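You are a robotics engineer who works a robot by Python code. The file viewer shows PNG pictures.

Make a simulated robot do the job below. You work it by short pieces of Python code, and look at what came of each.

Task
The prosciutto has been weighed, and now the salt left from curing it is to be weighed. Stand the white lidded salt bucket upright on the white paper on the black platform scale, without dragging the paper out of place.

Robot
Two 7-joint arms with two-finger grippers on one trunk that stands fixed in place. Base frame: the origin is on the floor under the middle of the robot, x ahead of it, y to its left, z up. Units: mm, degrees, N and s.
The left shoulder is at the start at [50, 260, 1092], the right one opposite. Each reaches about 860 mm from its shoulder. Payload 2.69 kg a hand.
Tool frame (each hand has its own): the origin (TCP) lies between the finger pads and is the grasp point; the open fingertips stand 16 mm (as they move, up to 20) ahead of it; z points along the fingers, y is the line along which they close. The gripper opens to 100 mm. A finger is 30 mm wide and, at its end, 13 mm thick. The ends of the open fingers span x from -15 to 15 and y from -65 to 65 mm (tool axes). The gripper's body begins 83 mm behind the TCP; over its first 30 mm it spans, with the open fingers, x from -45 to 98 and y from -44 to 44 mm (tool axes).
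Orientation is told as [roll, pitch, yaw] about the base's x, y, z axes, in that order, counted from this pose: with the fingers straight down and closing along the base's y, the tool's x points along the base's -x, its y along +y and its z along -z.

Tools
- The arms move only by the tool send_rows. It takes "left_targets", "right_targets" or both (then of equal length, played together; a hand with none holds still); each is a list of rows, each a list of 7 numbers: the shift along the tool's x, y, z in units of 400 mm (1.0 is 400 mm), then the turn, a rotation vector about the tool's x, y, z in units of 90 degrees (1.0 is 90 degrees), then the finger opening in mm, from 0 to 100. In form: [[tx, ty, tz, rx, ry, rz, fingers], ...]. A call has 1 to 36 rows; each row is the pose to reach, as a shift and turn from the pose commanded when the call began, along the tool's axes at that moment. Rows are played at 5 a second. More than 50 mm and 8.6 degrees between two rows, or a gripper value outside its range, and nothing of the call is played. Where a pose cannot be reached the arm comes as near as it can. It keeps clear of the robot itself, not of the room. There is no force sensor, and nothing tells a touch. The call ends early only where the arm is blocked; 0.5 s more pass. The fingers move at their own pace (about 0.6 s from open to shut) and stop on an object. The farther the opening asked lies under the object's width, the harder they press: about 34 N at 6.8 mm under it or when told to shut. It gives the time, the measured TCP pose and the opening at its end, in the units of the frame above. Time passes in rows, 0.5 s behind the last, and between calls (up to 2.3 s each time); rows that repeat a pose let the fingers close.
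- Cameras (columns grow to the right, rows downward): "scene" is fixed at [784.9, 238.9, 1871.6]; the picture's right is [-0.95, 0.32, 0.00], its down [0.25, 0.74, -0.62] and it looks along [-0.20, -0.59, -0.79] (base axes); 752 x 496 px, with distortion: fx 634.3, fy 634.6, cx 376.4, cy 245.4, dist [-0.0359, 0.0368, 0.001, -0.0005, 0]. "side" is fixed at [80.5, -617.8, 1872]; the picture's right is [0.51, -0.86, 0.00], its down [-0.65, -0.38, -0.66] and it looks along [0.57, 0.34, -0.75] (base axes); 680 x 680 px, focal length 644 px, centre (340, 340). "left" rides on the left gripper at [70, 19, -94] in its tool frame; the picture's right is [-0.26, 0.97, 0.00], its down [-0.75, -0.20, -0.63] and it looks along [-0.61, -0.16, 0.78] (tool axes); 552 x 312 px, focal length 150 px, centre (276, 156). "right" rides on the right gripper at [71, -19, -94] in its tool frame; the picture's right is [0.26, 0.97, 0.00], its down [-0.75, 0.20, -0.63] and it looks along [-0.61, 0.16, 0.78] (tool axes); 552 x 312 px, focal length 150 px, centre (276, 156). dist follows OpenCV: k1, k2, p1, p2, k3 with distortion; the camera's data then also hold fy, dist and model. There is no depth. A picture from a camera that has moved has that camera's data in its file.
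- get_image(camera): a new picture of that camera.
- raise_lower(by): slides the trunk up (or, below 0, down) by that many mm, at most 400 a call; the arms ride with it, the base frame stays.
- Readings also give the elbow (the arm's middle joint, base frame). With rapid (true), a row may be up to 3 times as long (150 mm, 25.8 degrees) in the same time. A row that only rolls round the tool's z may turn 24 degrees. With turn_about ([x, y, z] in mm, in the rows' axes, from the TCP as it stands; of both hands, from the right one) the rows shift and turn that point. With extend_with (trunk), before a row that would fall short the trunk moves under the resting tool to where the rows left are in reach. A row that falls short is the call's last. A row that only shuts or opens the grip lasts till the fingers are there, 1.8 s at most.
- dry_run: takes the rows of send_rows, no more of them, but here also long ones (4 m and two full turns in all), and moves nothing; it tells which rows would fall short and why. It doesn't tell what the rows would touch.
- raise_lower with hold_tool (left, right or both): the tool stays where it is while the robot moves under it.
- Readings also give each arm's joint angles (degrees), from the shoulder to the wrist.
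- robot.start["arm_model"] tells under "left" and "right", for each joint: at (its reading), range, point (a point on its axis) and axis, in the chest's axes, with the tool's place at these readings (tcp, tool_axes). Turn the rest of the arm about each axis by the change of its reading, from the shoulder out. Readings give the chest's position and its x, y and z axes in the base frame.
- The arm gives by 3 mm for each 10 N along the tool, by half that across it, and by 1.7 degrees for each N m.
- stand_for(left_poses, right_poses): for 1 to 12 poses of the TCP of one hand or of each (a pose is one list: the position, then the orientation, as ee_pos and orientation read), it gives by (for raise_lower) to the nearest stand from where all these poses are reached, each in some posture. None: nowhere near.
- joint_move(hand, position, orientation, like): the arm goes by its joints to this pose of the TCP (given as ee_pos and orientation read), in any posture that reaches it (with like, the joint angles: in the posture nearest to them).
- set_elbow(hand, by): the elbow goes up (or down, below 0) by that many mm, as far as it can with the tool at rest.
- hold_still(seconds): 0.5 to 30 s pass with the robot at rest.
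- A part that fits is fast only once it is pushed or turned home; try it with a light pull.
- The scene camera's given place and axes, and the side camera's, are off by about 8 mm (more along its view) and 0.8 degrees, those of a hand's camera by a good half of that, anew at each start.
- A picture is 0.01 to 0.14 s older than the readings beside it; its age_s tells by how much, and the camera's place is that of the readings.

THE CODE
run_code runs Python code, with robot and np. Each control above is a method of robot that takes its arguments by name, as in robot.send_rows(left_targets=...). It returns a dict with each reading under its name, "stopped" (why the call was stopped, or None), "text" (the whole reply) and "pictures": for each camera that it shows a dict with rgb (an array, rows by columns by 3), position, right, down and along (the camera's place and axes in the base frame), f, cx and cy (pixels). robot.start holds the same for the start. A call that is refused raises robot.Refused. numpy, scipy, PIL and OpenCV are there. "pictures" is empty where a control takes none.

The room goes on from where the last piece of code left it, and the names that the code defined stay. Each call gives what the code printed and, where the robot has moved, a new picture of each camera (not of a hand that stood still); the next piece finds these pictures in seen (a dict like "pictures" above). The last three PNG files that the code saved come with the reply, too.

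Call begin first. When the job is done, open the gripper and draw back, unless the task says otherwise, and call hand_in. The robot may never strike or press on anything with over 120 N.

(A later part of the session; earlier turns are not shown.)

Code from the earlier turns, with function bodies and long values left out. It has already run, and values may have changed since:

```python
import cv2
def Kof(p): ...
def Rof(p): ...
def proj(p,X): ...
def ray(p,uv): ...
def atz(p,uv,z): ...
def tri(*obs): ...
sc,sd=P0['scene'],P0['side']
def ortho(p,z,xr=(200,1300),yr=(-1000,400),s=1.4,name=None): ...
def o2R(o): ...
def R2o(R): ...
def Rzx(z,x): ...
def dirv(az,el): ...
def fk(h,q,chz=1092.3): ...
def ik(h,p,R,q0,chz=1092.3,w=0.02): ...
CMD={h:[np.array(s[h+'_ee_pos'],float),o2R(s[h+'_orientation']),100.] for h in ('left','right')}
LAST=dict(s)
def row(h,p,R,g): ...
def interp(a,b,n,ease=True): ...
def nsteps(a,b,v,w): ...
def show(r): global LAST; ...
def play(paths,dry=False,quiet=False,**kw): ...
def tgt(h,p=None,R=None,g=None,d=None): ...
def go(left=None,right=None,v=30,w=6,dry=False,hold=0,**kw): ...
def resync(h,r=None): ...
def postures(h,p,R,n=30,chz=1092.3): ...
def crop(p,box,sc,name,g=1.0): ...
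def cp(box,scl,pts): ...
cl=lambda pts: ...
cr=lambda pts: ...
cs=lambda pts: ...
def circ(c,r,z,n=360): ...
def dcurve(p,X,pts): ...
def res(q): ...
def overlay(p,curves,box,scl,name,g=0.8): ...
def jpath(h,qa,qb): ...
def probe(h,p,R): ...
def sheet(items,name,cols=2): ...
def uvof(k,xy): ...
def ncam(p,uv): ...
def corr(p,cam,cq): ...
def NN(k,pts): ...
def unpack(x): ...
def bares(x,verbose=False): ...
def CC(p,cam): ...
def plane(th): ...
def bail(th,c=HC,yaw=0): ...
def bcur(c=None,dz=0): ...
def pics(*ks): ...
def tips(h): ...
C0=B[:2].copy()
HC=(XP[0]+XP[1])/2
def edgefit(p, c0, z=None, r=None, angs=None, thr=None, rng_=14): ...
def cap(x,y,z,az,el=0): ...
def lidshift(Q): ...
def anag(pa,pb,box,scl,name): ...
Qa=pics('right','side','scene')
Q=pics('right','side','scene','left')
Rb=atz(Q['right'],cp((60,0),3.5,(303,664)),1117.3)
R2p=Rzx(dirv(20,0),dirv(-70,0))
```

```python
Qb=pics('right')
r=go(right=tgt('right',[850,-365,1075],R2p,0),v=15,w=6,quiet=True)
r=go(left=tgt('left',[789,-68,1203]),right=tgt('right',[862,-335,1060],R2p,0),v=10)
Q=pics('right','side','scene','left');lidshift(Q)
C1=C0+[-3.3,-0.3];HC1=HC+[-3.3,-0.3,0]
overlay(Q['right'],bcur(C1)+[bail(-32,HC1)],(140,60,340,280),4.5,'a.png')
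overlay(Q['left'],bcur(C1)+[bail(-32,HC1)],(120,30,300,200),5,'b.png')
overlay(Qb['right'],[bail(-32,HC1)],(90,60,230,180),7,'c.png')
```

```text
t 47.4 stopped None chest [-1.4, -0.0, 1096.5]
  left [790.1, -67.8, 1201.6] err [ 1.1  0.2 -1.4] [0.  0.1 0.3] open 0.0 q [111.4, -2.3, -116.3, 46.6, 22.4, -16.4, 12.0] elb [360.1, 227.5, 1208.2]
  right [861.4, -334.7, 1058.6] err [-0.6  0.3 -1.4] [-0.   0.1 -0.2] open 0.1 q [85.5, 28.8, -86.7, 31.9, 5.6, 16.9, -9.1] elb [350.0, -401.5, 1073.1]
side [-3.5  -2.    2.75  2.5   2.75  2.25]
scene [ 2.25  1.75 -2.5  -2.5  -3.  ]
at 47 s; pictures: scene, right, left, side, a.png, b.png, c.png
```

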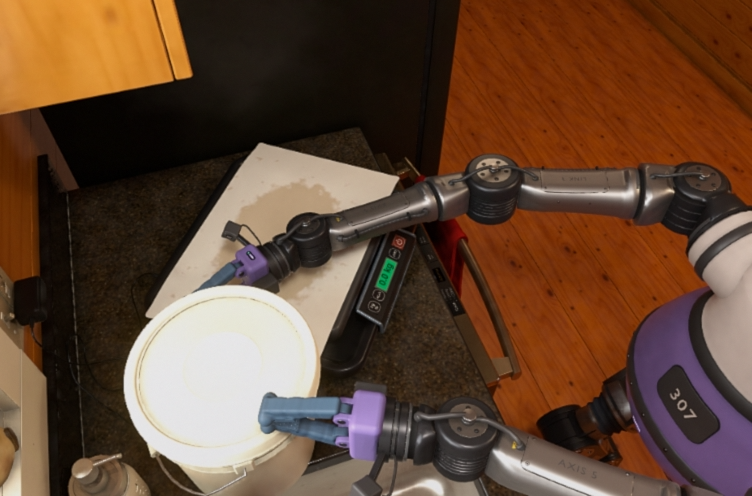

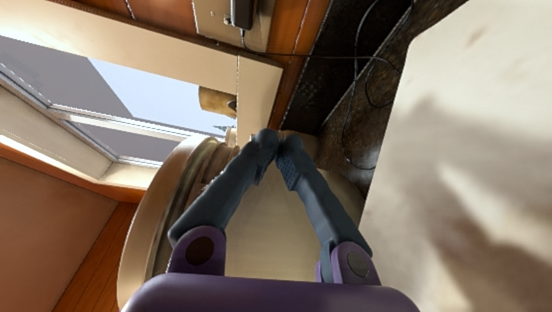

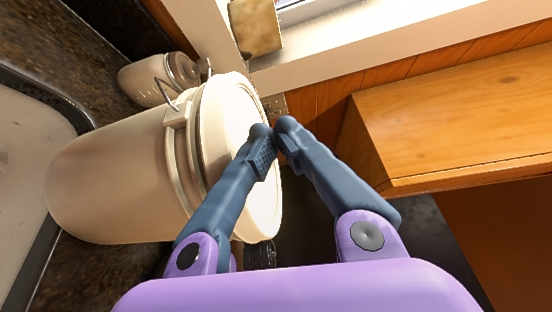

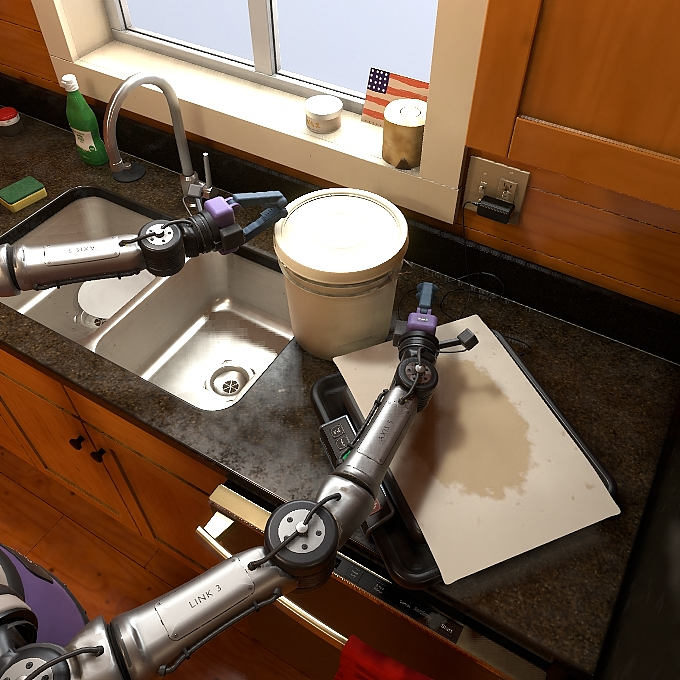

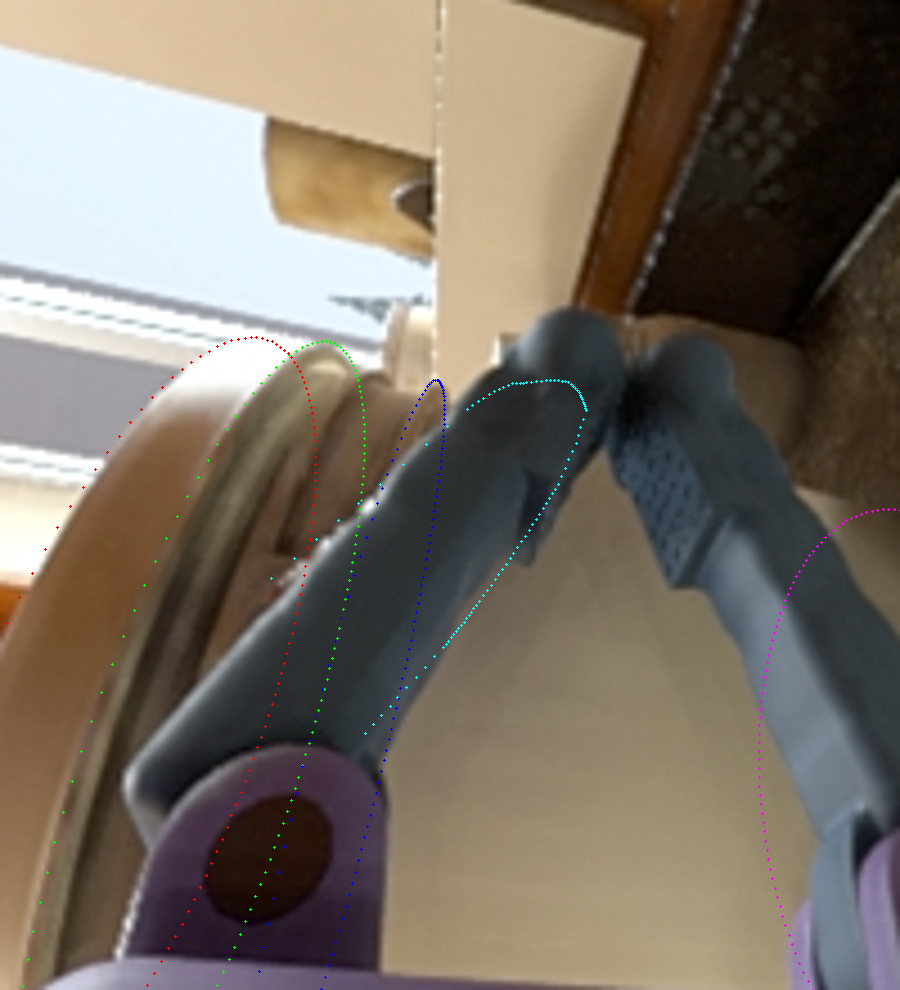

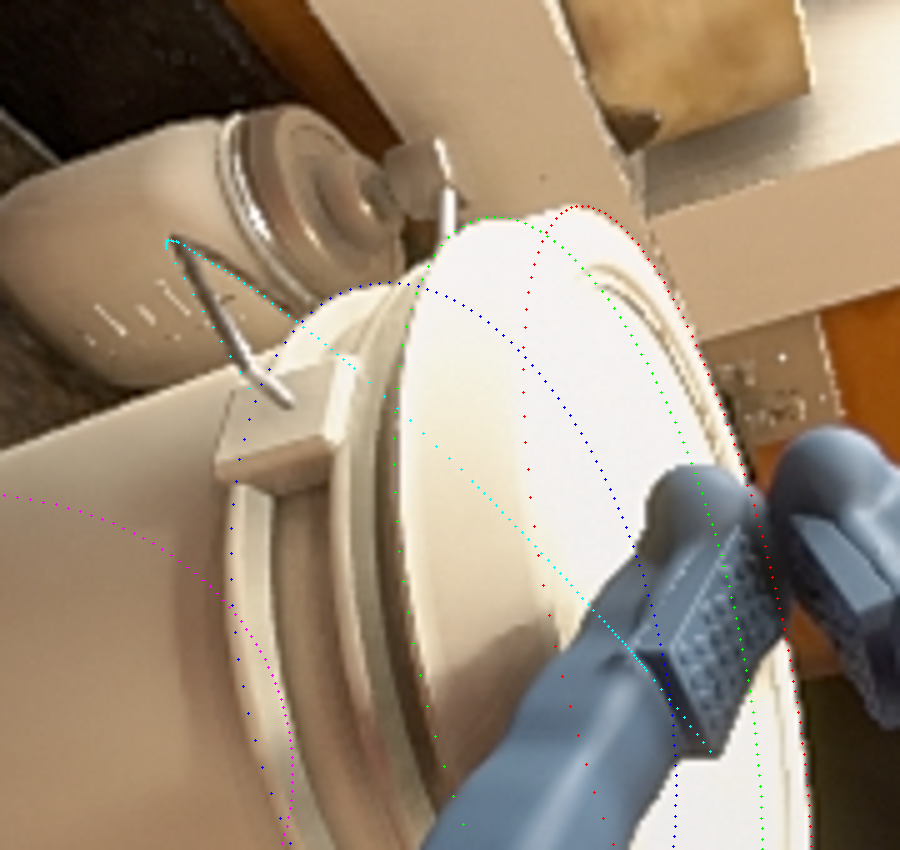

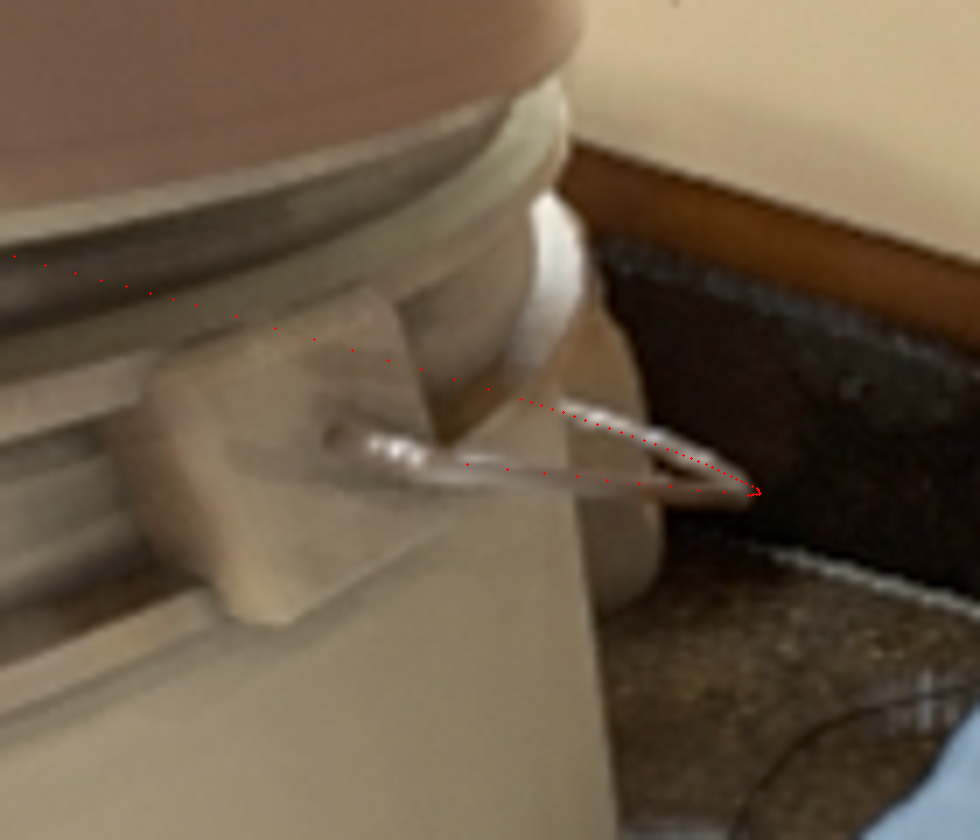

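```python
PV=np.array([836,-296.5,1117.])
Rp=Rzx(dirv(17,0),dirv(-73,0))
def peg(th,s0=48):
    t=np.radians(th);H=PV+s0*np.array([np.cos(t),0,np.sin(t)])+8.2*np.array([np.sin(t),0,-np.cos(t)])
    return [H-Rp@[-10,-7.5,12.5],Rp,0.]
a=peg(-32)
r=go(right=tgt('right',a[0]+[0,0,-14],Rp),v=8,quiet=True)
r=go(right=a,v=4,quiet=True)
r=play({'right':[peg(t) for t in np.linspace(-32,30,17)[1:]]})
Q=pics('right','side','scene','left');lidshift(Q)
HC1=np.array([837,-169.3,1117.])
overlay(Q['right'],[bail(30,HC1)],(140,60,340,280),4.5,'a.png')
overlay(Q['side'],[bail(30,HC1)],(260,140,460,330),5,'b.png')
```

```text
t 53.2 stopped None chest [-1.3, -0.1, 1096.5]
  left [790.3, -67.9, 1201.3] err [ 1.3  0.1 -1.7] [0.  0.2 0.3] open 0.0 q [111.3, -2.3, -116.3, 46.5, 22.4, -16.4, 12.0] elb [360.1, 227.5, 1208.2]
  right [871.6, -310.8, 1126.2] err [-1.  -1.1 -0.2] [-0.2  0.2  0.1] open 0.1 q [95.1, 25.2, -99.0, 31.2, 5.1, 11.5, 2.9] elb [356.5, -383.9, 1125.2]
side [ 0.   0.5  0.5  0.   0.  -0.5]
scene [ 0.75  0.25 -2.75 -1.75 -1.75]
at 53 s; pictures: scene, right, side, a.png, b.png
```

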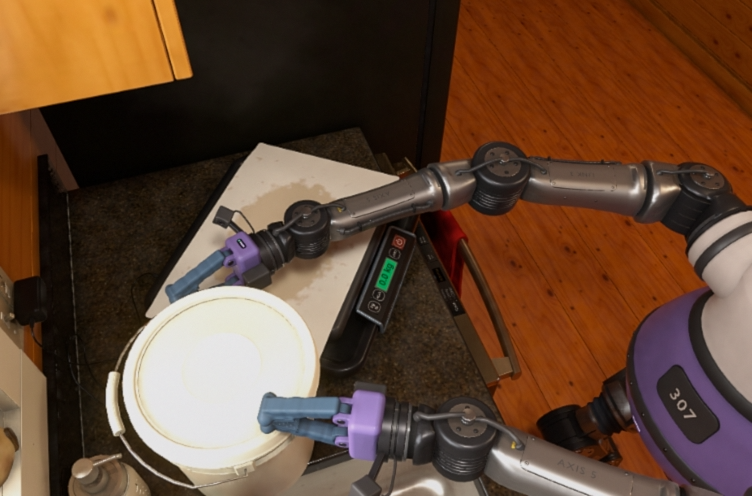

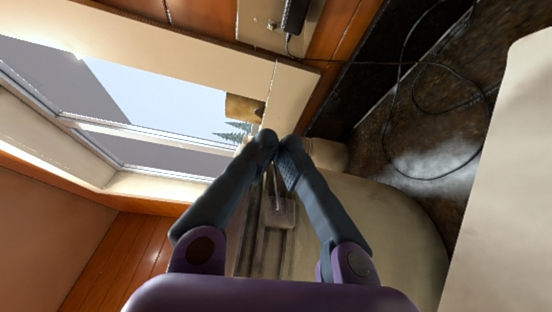

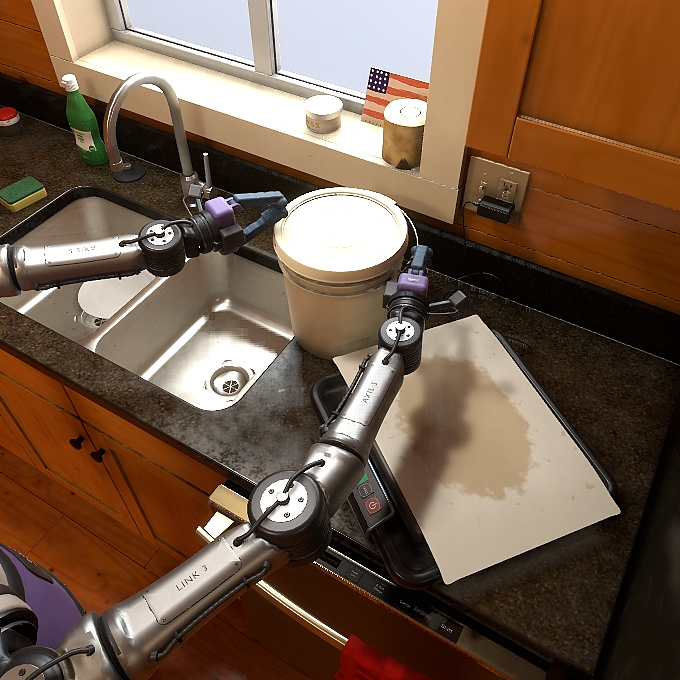

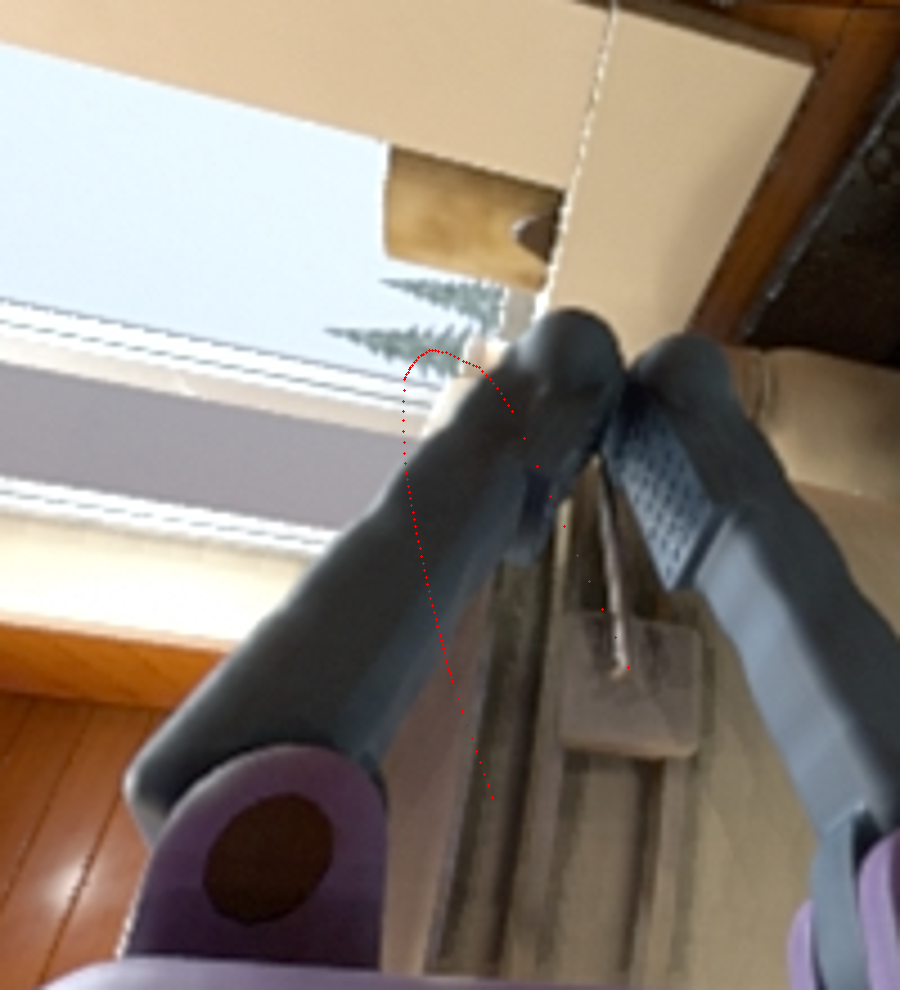

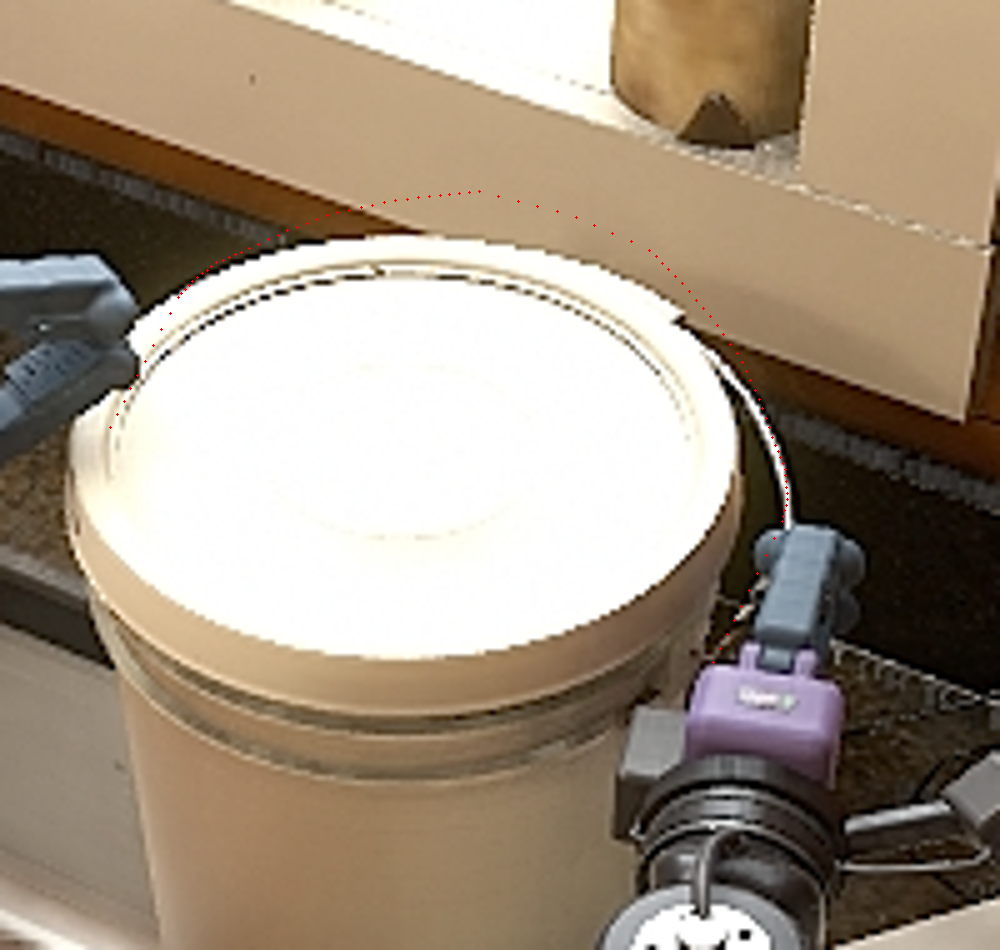

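```python
anag(sd,Q['side'],(260,165,440,375),4.5,'a.png')
overlay(Q['left'],bcur(C1)+[bail(13,HC1)],(30,20,330,270),3.5,'b.png')
overlay(Q['scene'],bcur(C1)[:1]+[bail(13,HC1)],(80,230,340,496),4,'c.png')
```

```text
at 53 s; pictures: a.png, b.png, c.png
```

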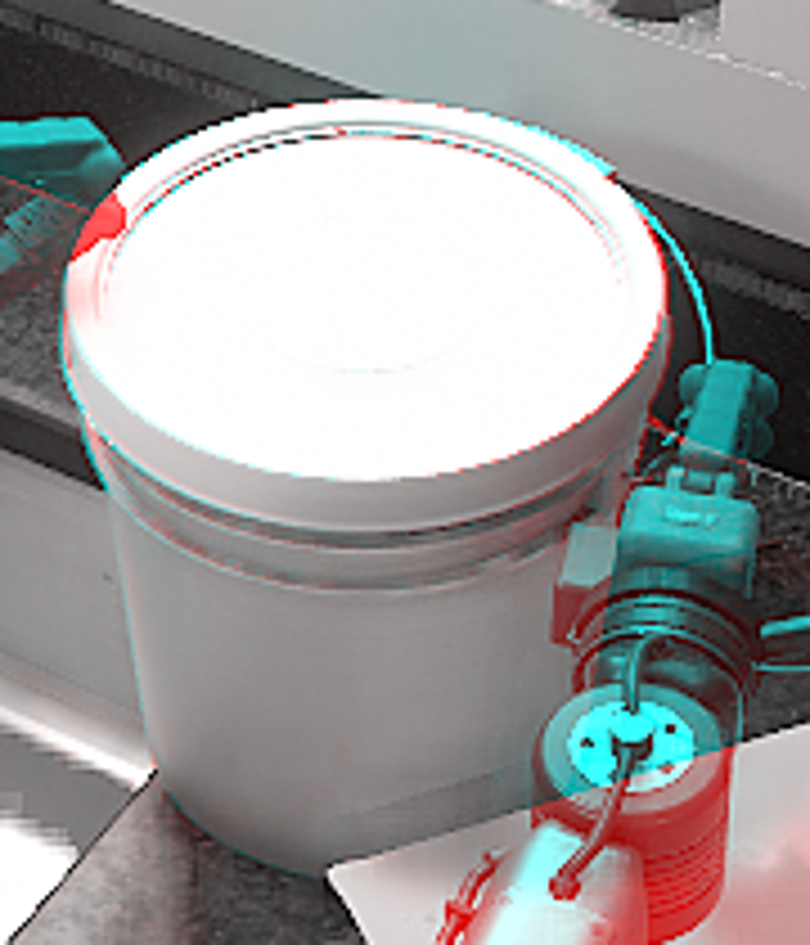

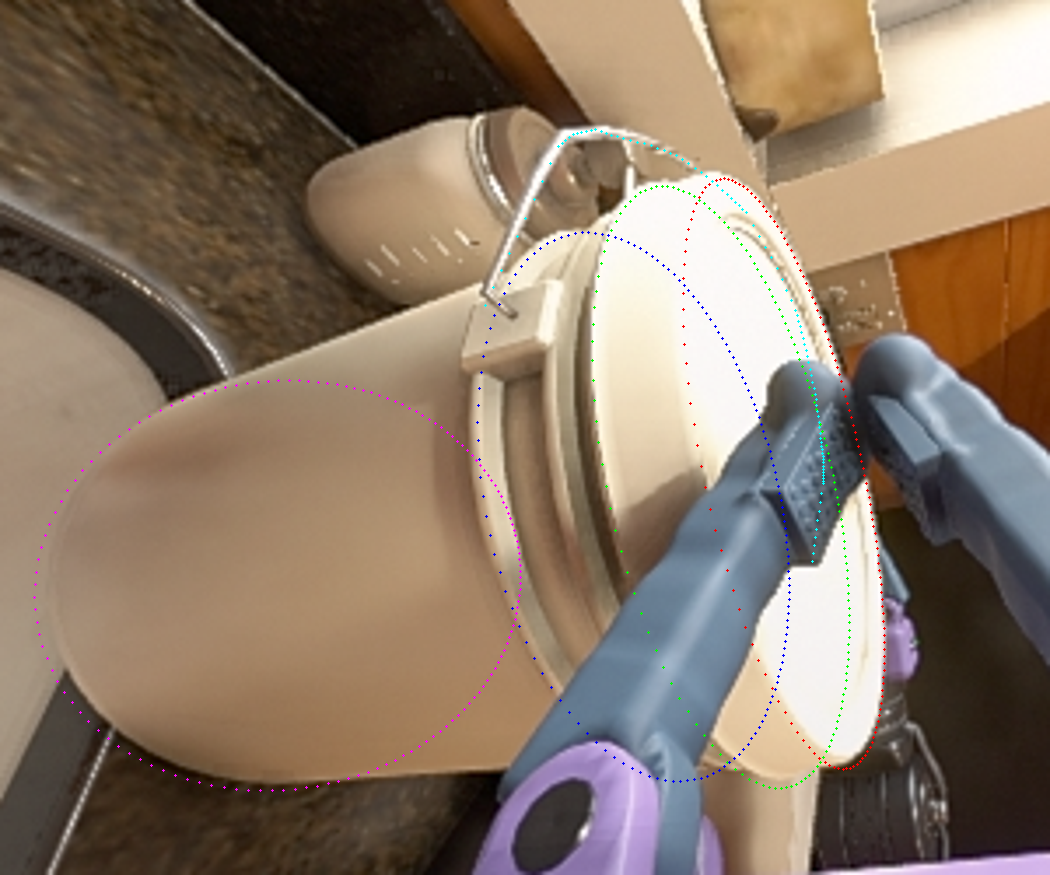

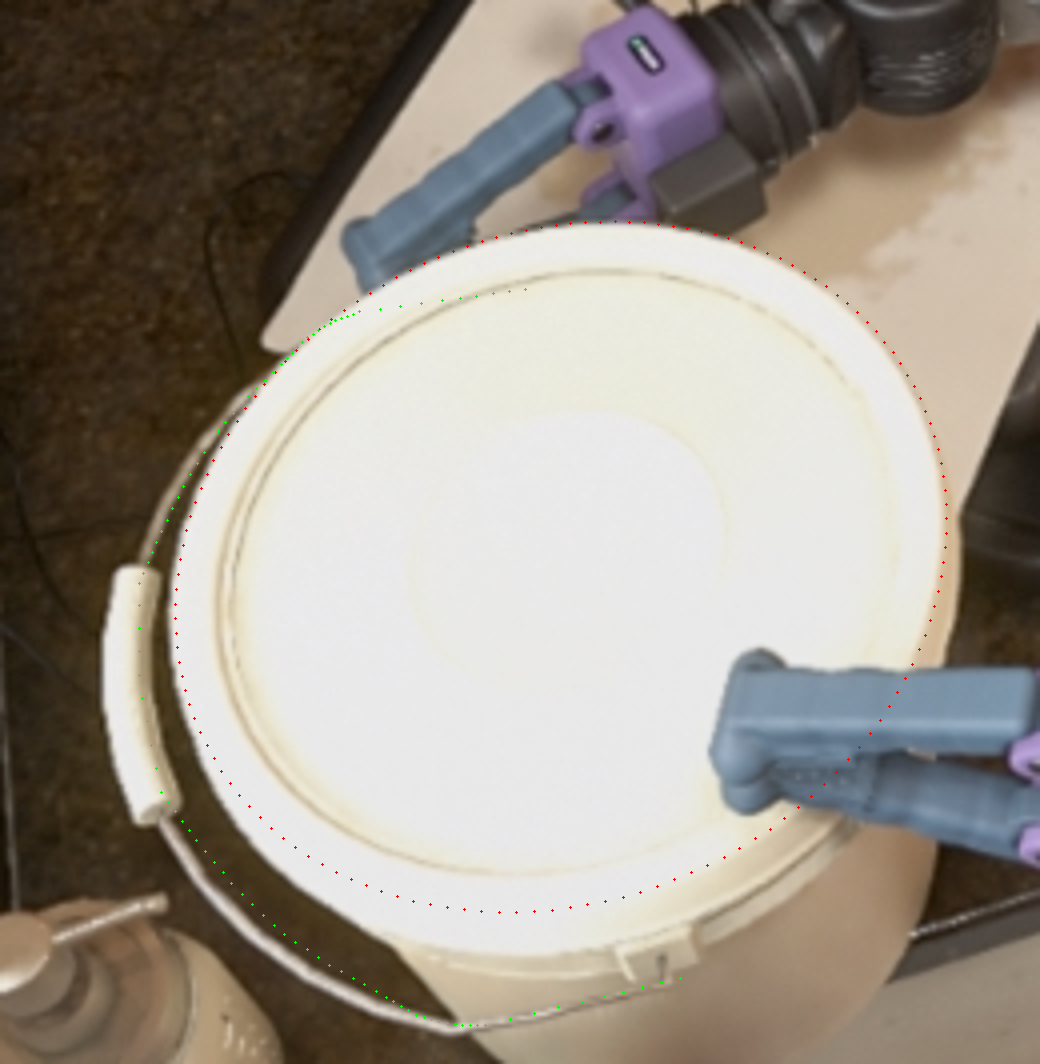

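```python
p0=CMD['right'][0].copy()
path=[[p0+[0,0.5*i/3,g/2],Rp,g] for i,g in ((1,4),(2,8),(3,12))]
path+=[[p0+[0,2,6],Rp,12],[p0+[0,3.5,6],Rp,12],[p0+[0,5,6],Rp,12]]
path+=[[p0+[0,5,g/2],Rp,g] for g in (16,20,24,28)]
r=play({'right':path})
Q=pics('right','side','scene','left');lidshift(Q)
overlay(Q['right'],[bail(13,HC1)],(200,90,340,250),6,'a.png')
overlay(Q['side'],[bail(13,HC1)],(340,170,470,320),6,'b.png')
```

```text
t 55.9 stopped None chest [-1.3, 0.1, 1096.5]
  left [790.3, -67.8, 1201.3] err [ 1.3  0.2 -1.7] [0.  0.2 0.3] open 0.0 q [111.3, -2.3, -116.3, 46.5, 22.5, -16.4, 12.0] elb [360.1, 227.5, 1208.2]
  right [873.5, -304.9, 1140.1] err [ 0.9 -0.2 -0.3] [-0.2  0.2  0.1] open 27.9 q [97.1, 24.4, -101.8, 30.9, 4.9, 11.3, 5.9] elb [357.5, -376.8, 1129.2]
side [0.   0.   0.25 0.   0.   0.  ]
scene [-0.25 -1.25 -1.   -0.25 -0.25]
at 56 s; pictures: scene, right, side, a.png, b.png
```

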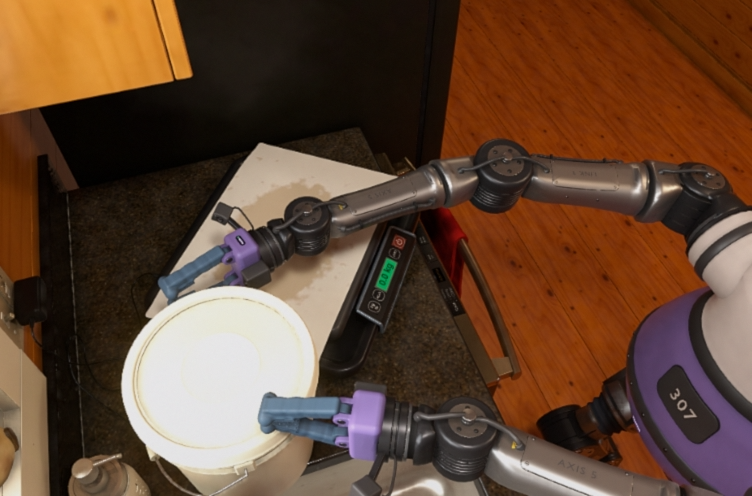

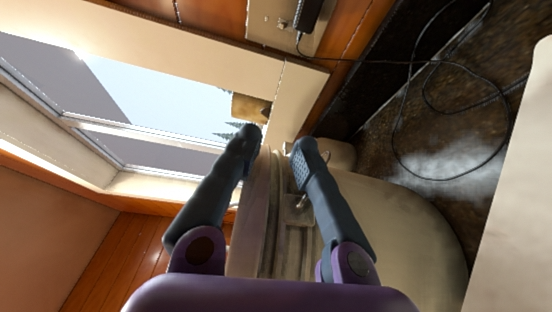

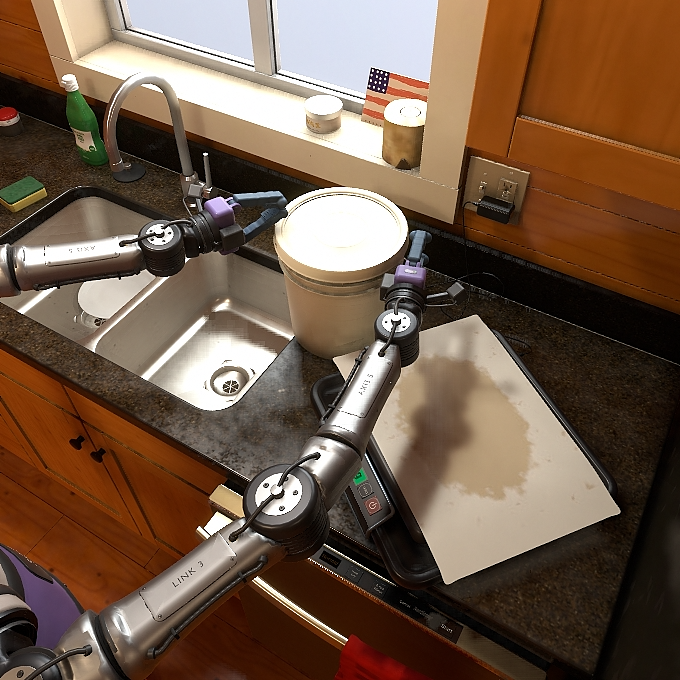

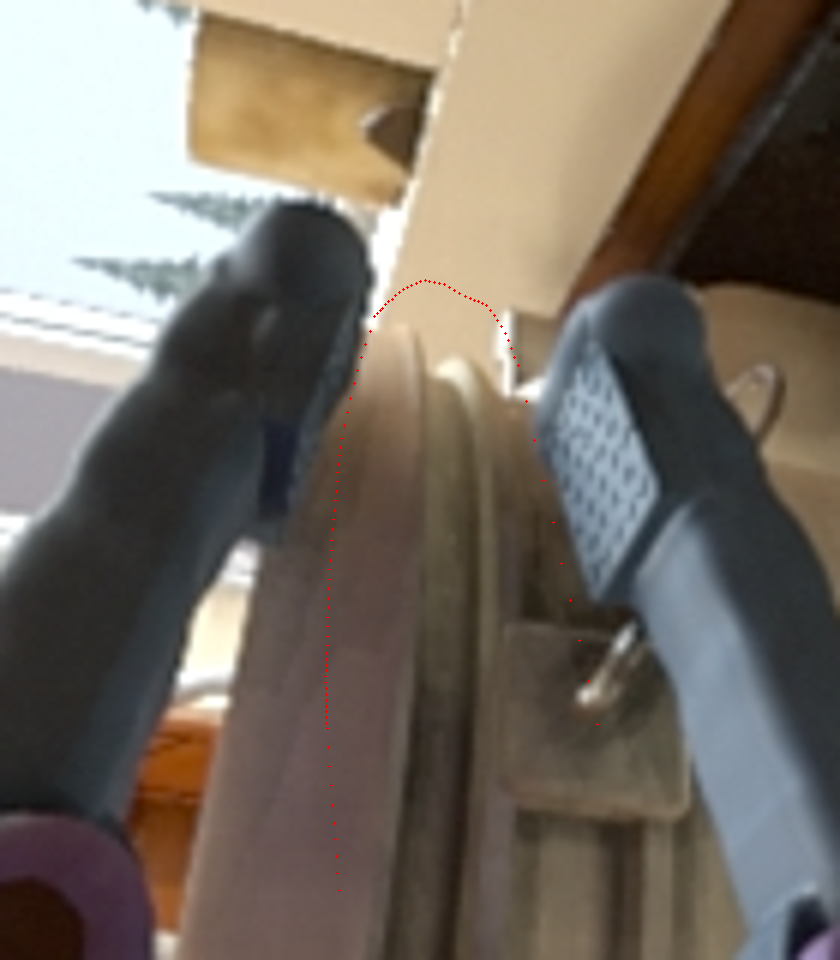

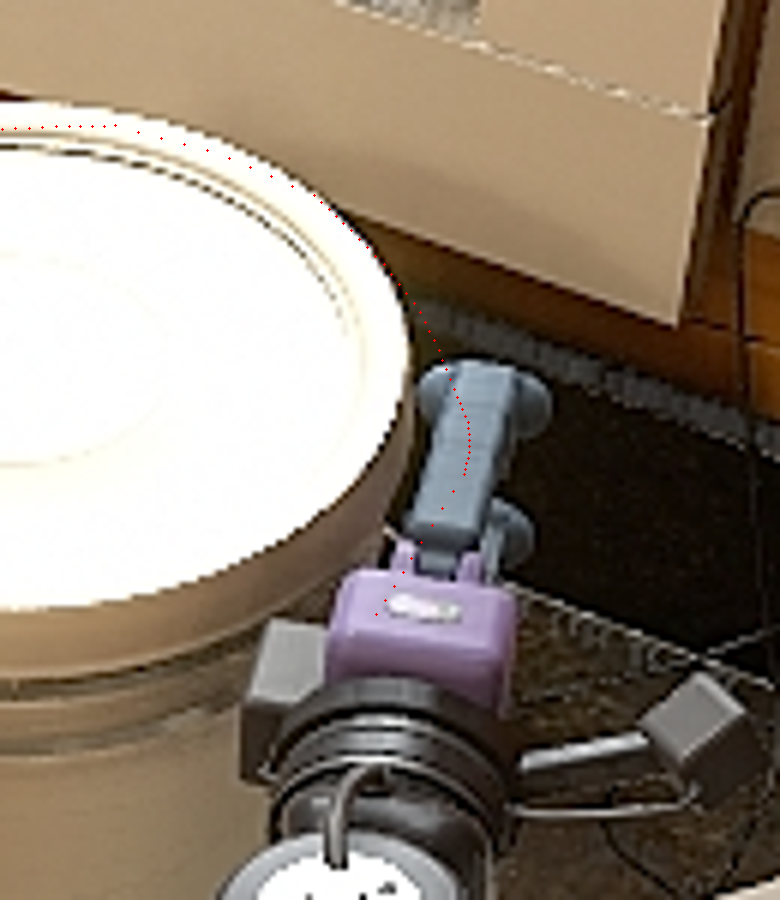

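```python
Cb=np.array([841.6,-168.7])
ZS=1048
def Rw(z): return 99.1+(108.2-99.1)*(z-913.4)/(1100-913.4)
def sq(h,c,phi,az,gap,z=ZS,g=0.):
    R=Rzx(dirv(az,0),dirv(az+(90 if h=='left' else -90),0))
    H=np.r_[c,z]+dirv(phi,0)*(Rw(z)+6.5+gap)
    return [H-R@[-8.5,0,12.5],R,g]
r=go(right=tgt('right',d=[-5,-35,0]),left=tgt('left',[745,-15,1203]),v=15,quiet=True)
a=sq('right',Cb,-74,12,30);b=sq('left',Cb,122,-35,30)
r=go(right=a,left=b,v=20,quiet=True)
r=go(right=sq('right',Cb,-74,12,6),left=sq('left',Cb,122,-35,6),v=6)
Q=pics('right','side','scene','left');lidshift(Q);Qs0=Q
overlay(Q['left'],[circ(Cb,Rw(ZS),ZS,200)],(150,50,400,280),4,'a.png')
overlay(Q['right'],[circ(Cb,Rw(ZS),ZS,200)],(150,50,400,280),4,'b.png')
```

```text
t 60.8 stopped None chest [0.0, -0.6, 1096.8]
  left [771.5, -55.8, 1046.7] err [-2.1 -1.4 -1.3] [0.1 0.  0.1] open 0.0 q [87.0, 8.2, -94.2, 56.7, -21.5, -14.6, 22.0] elb [381.2, 288.0, 1077.2]
  right [864.6, -294.8, 1047.8] err [ 0.9 -1.6 -0.2] [-0.2  0.1  0.1] open 0.0 q [80.4, 27.3, -75.6, 42.1, 0.1, -1.5, -13.3] elb [348.1, -394.1, 1048.5]
side [0.   0.   0.25 0.   0.   0.  ]
scene [ 0.   -1.25 -1.   -0.25 -0.25]
at 61 s; pictures: scene, right, left, side, a.png, b.png
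```

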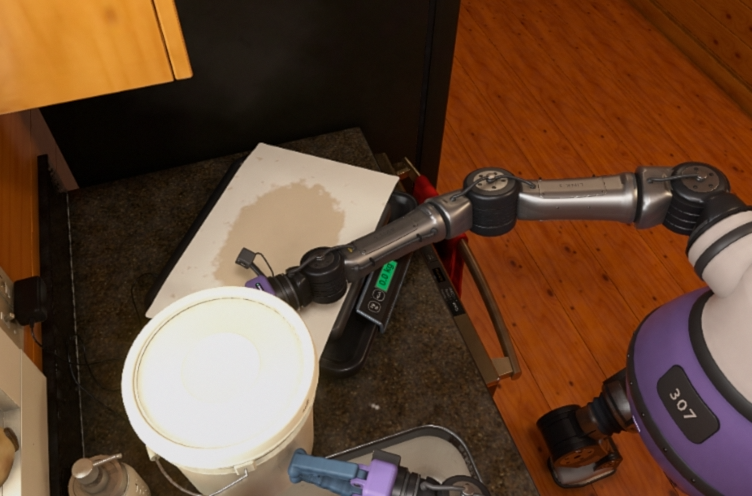

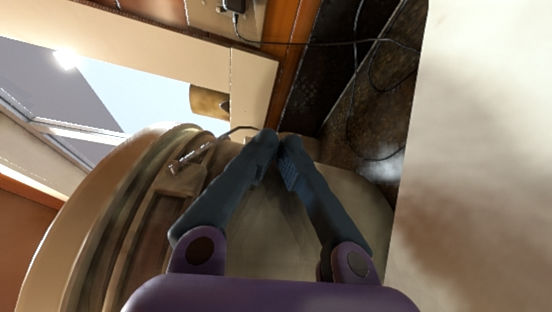

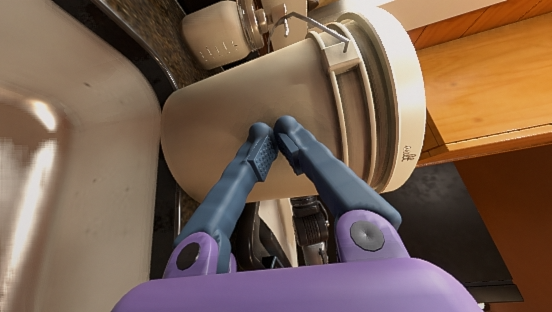

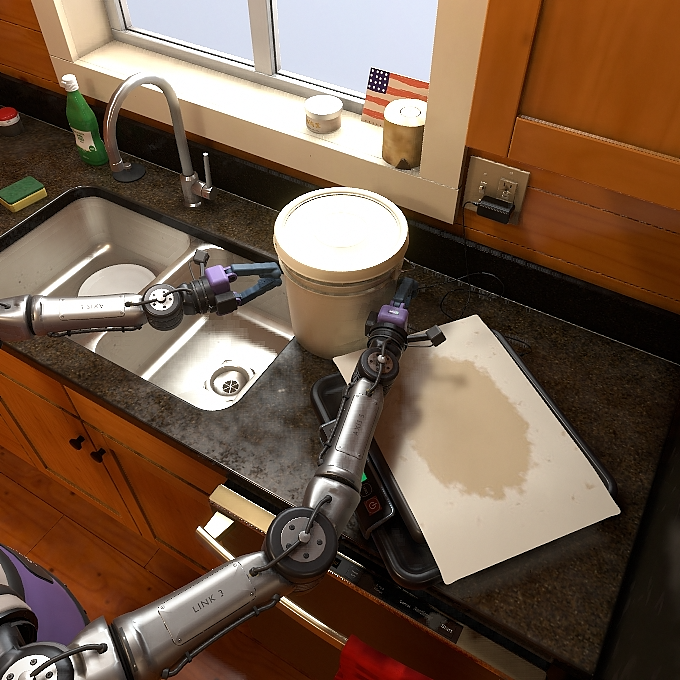

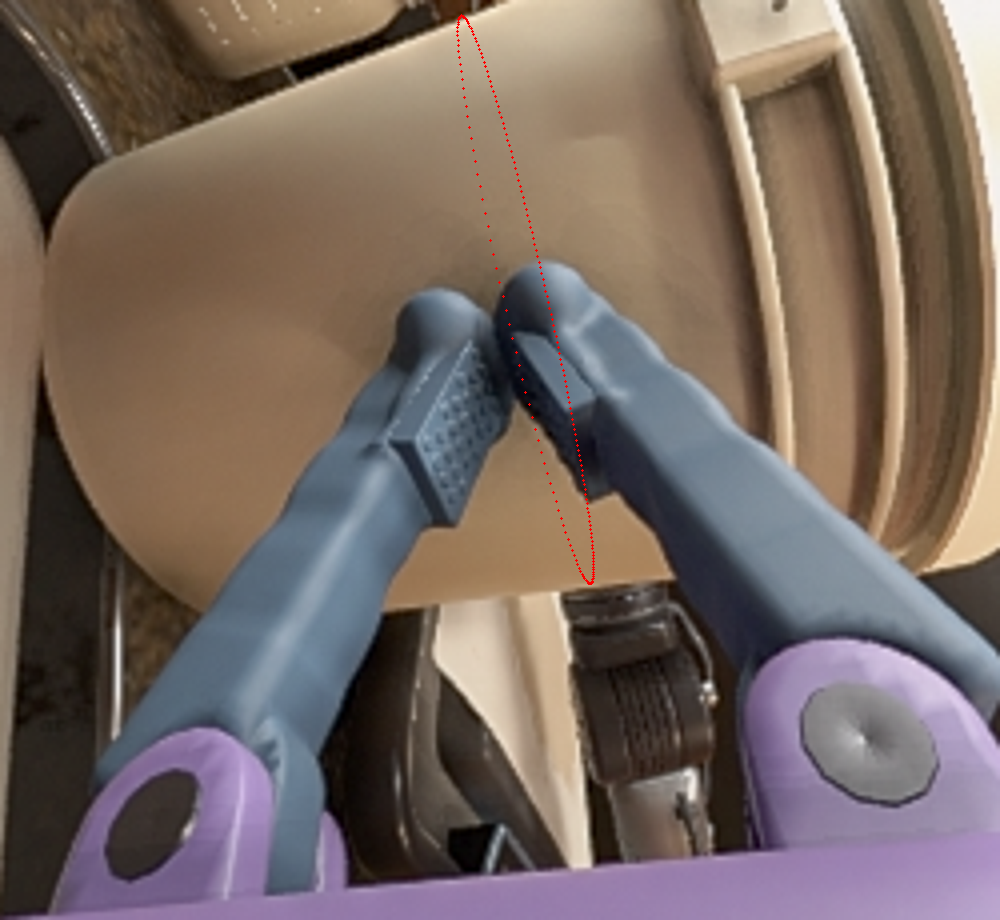

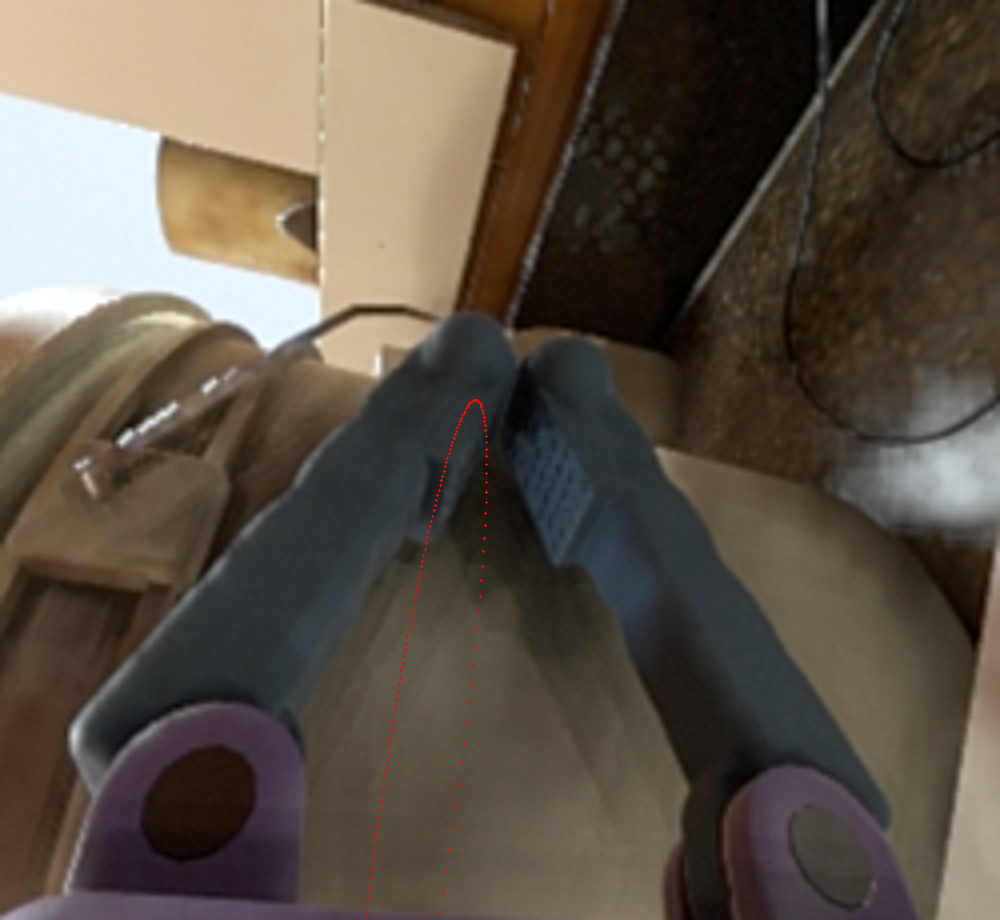

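```python
def gaps(c):
    out=[]
    for h in ('left','right'):
        H=np.array(LAST[h+'_ee_pos'])+o2R(LAST[h+'_orientation'])@[-8.5,0,12.5];out.append(round(float(np.linalg.norm(H[:2]-c)-6.5-Rw(H[2])),1))
    return out
for gp in (1,-2,-5):
    r=go(right=sq('right',Cb,-74,12,gp),left=sq('left',Cb,122,-35,gp),v=1.5)
    print('gap cmd',gp,'meas',gaps(Cb));Q=pics('right','side','scene','left');lidshift(Q)
anag(Qs0['left'],Q['left'],(150,0,450,280),3.5,'a.png');anag(Qs0['right'],Q['right'],(100,20,400,300),3.5,'b.png')
```

```text
t 61.9 stopped None chest [0.0, -0.6, 1096.8]
  left [776.1, -56.6, 1046.6] err [-0.2  2.  -1.4] [0.1 0.  0.1] open 0.0 q [86.6, 7.3, -93.7, 54.9, -22.0, -13.8, 22.1] elb [379.1, 280.7, 1073.7]
  right [861.9, -288.3, 1049.2] err [-0.4  0.1  1.2] [-0.2  0.1  0.1] open 0.0 q [80.0, 27.4, -75.1, 43.3, -0.1, -2.6, -13.5] elb [347.4, -395.4, 1052.5]
gap cmd 1 meas [2.9, 0.7]
side [0.   0.   0.25 0.   0.   0.  ]
scene [ 0.   -1.25 -1.   -0.25 -0.25]
t 62.8 stopped None chest [0.0, -0.6, 1096.8]
  left [777.0, -62.2, 1046.8] err [-0.9 -1.1 -1.2] [0.1 0.  0.1] open 0.0 q [86.6, 6.4, -93.5, 53.8, -22.1, -13.5, 22.0] elb [380.7, 273.7, 1072.9]
  right [861.4, -286.1, 1048.6] err [-0.1 -0.6  0.6] [-0.2  0.1  0.2] open 0.0 q [79.7, 27.5, -74.7, 44.1, -0.4, -3.1, -13.6] elb [349.5, -392.3, 1048.6]
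gap cmd -2 meas [-2.4, -1.5]
side [0.   0.   0.25 0.   0.   0.  ]
scene [ 0.   -1.25 -1.   -0.25 -0.25]
t 63.8 stopped None chest [-0.1, -0.6, 1096.8]
  left [779.5, -62.9, 1047.0] err [ 0.1  0.8 -1. ] [0.1 0.  0.2] open 0.0 q [86.4, 6.1, -93.2, 53.1, -22.4, -13.2, 22.1] elb [379.7, 276.3, 1075.0]
  right [861.5, -284.2, 1046.9] err [ 0.8 -1.6 -1.1] [-0.   0.1 -0.2] open 0.0 q [79.6, 27.4, -74.4, 44.5, -0.5, -4.0, -13.6] elb [347.5, -397.2, 1046.8]
gap cmd -5 meas [-4.3, -3.2]
side [ 0.    0.    0.25  0.    0.   -0.5 ]
scene [-0.25 -1.5  -1.   -0.25 -0.25]
at 64 s; pictures: scene, right, left, side, a.png, b.png
```

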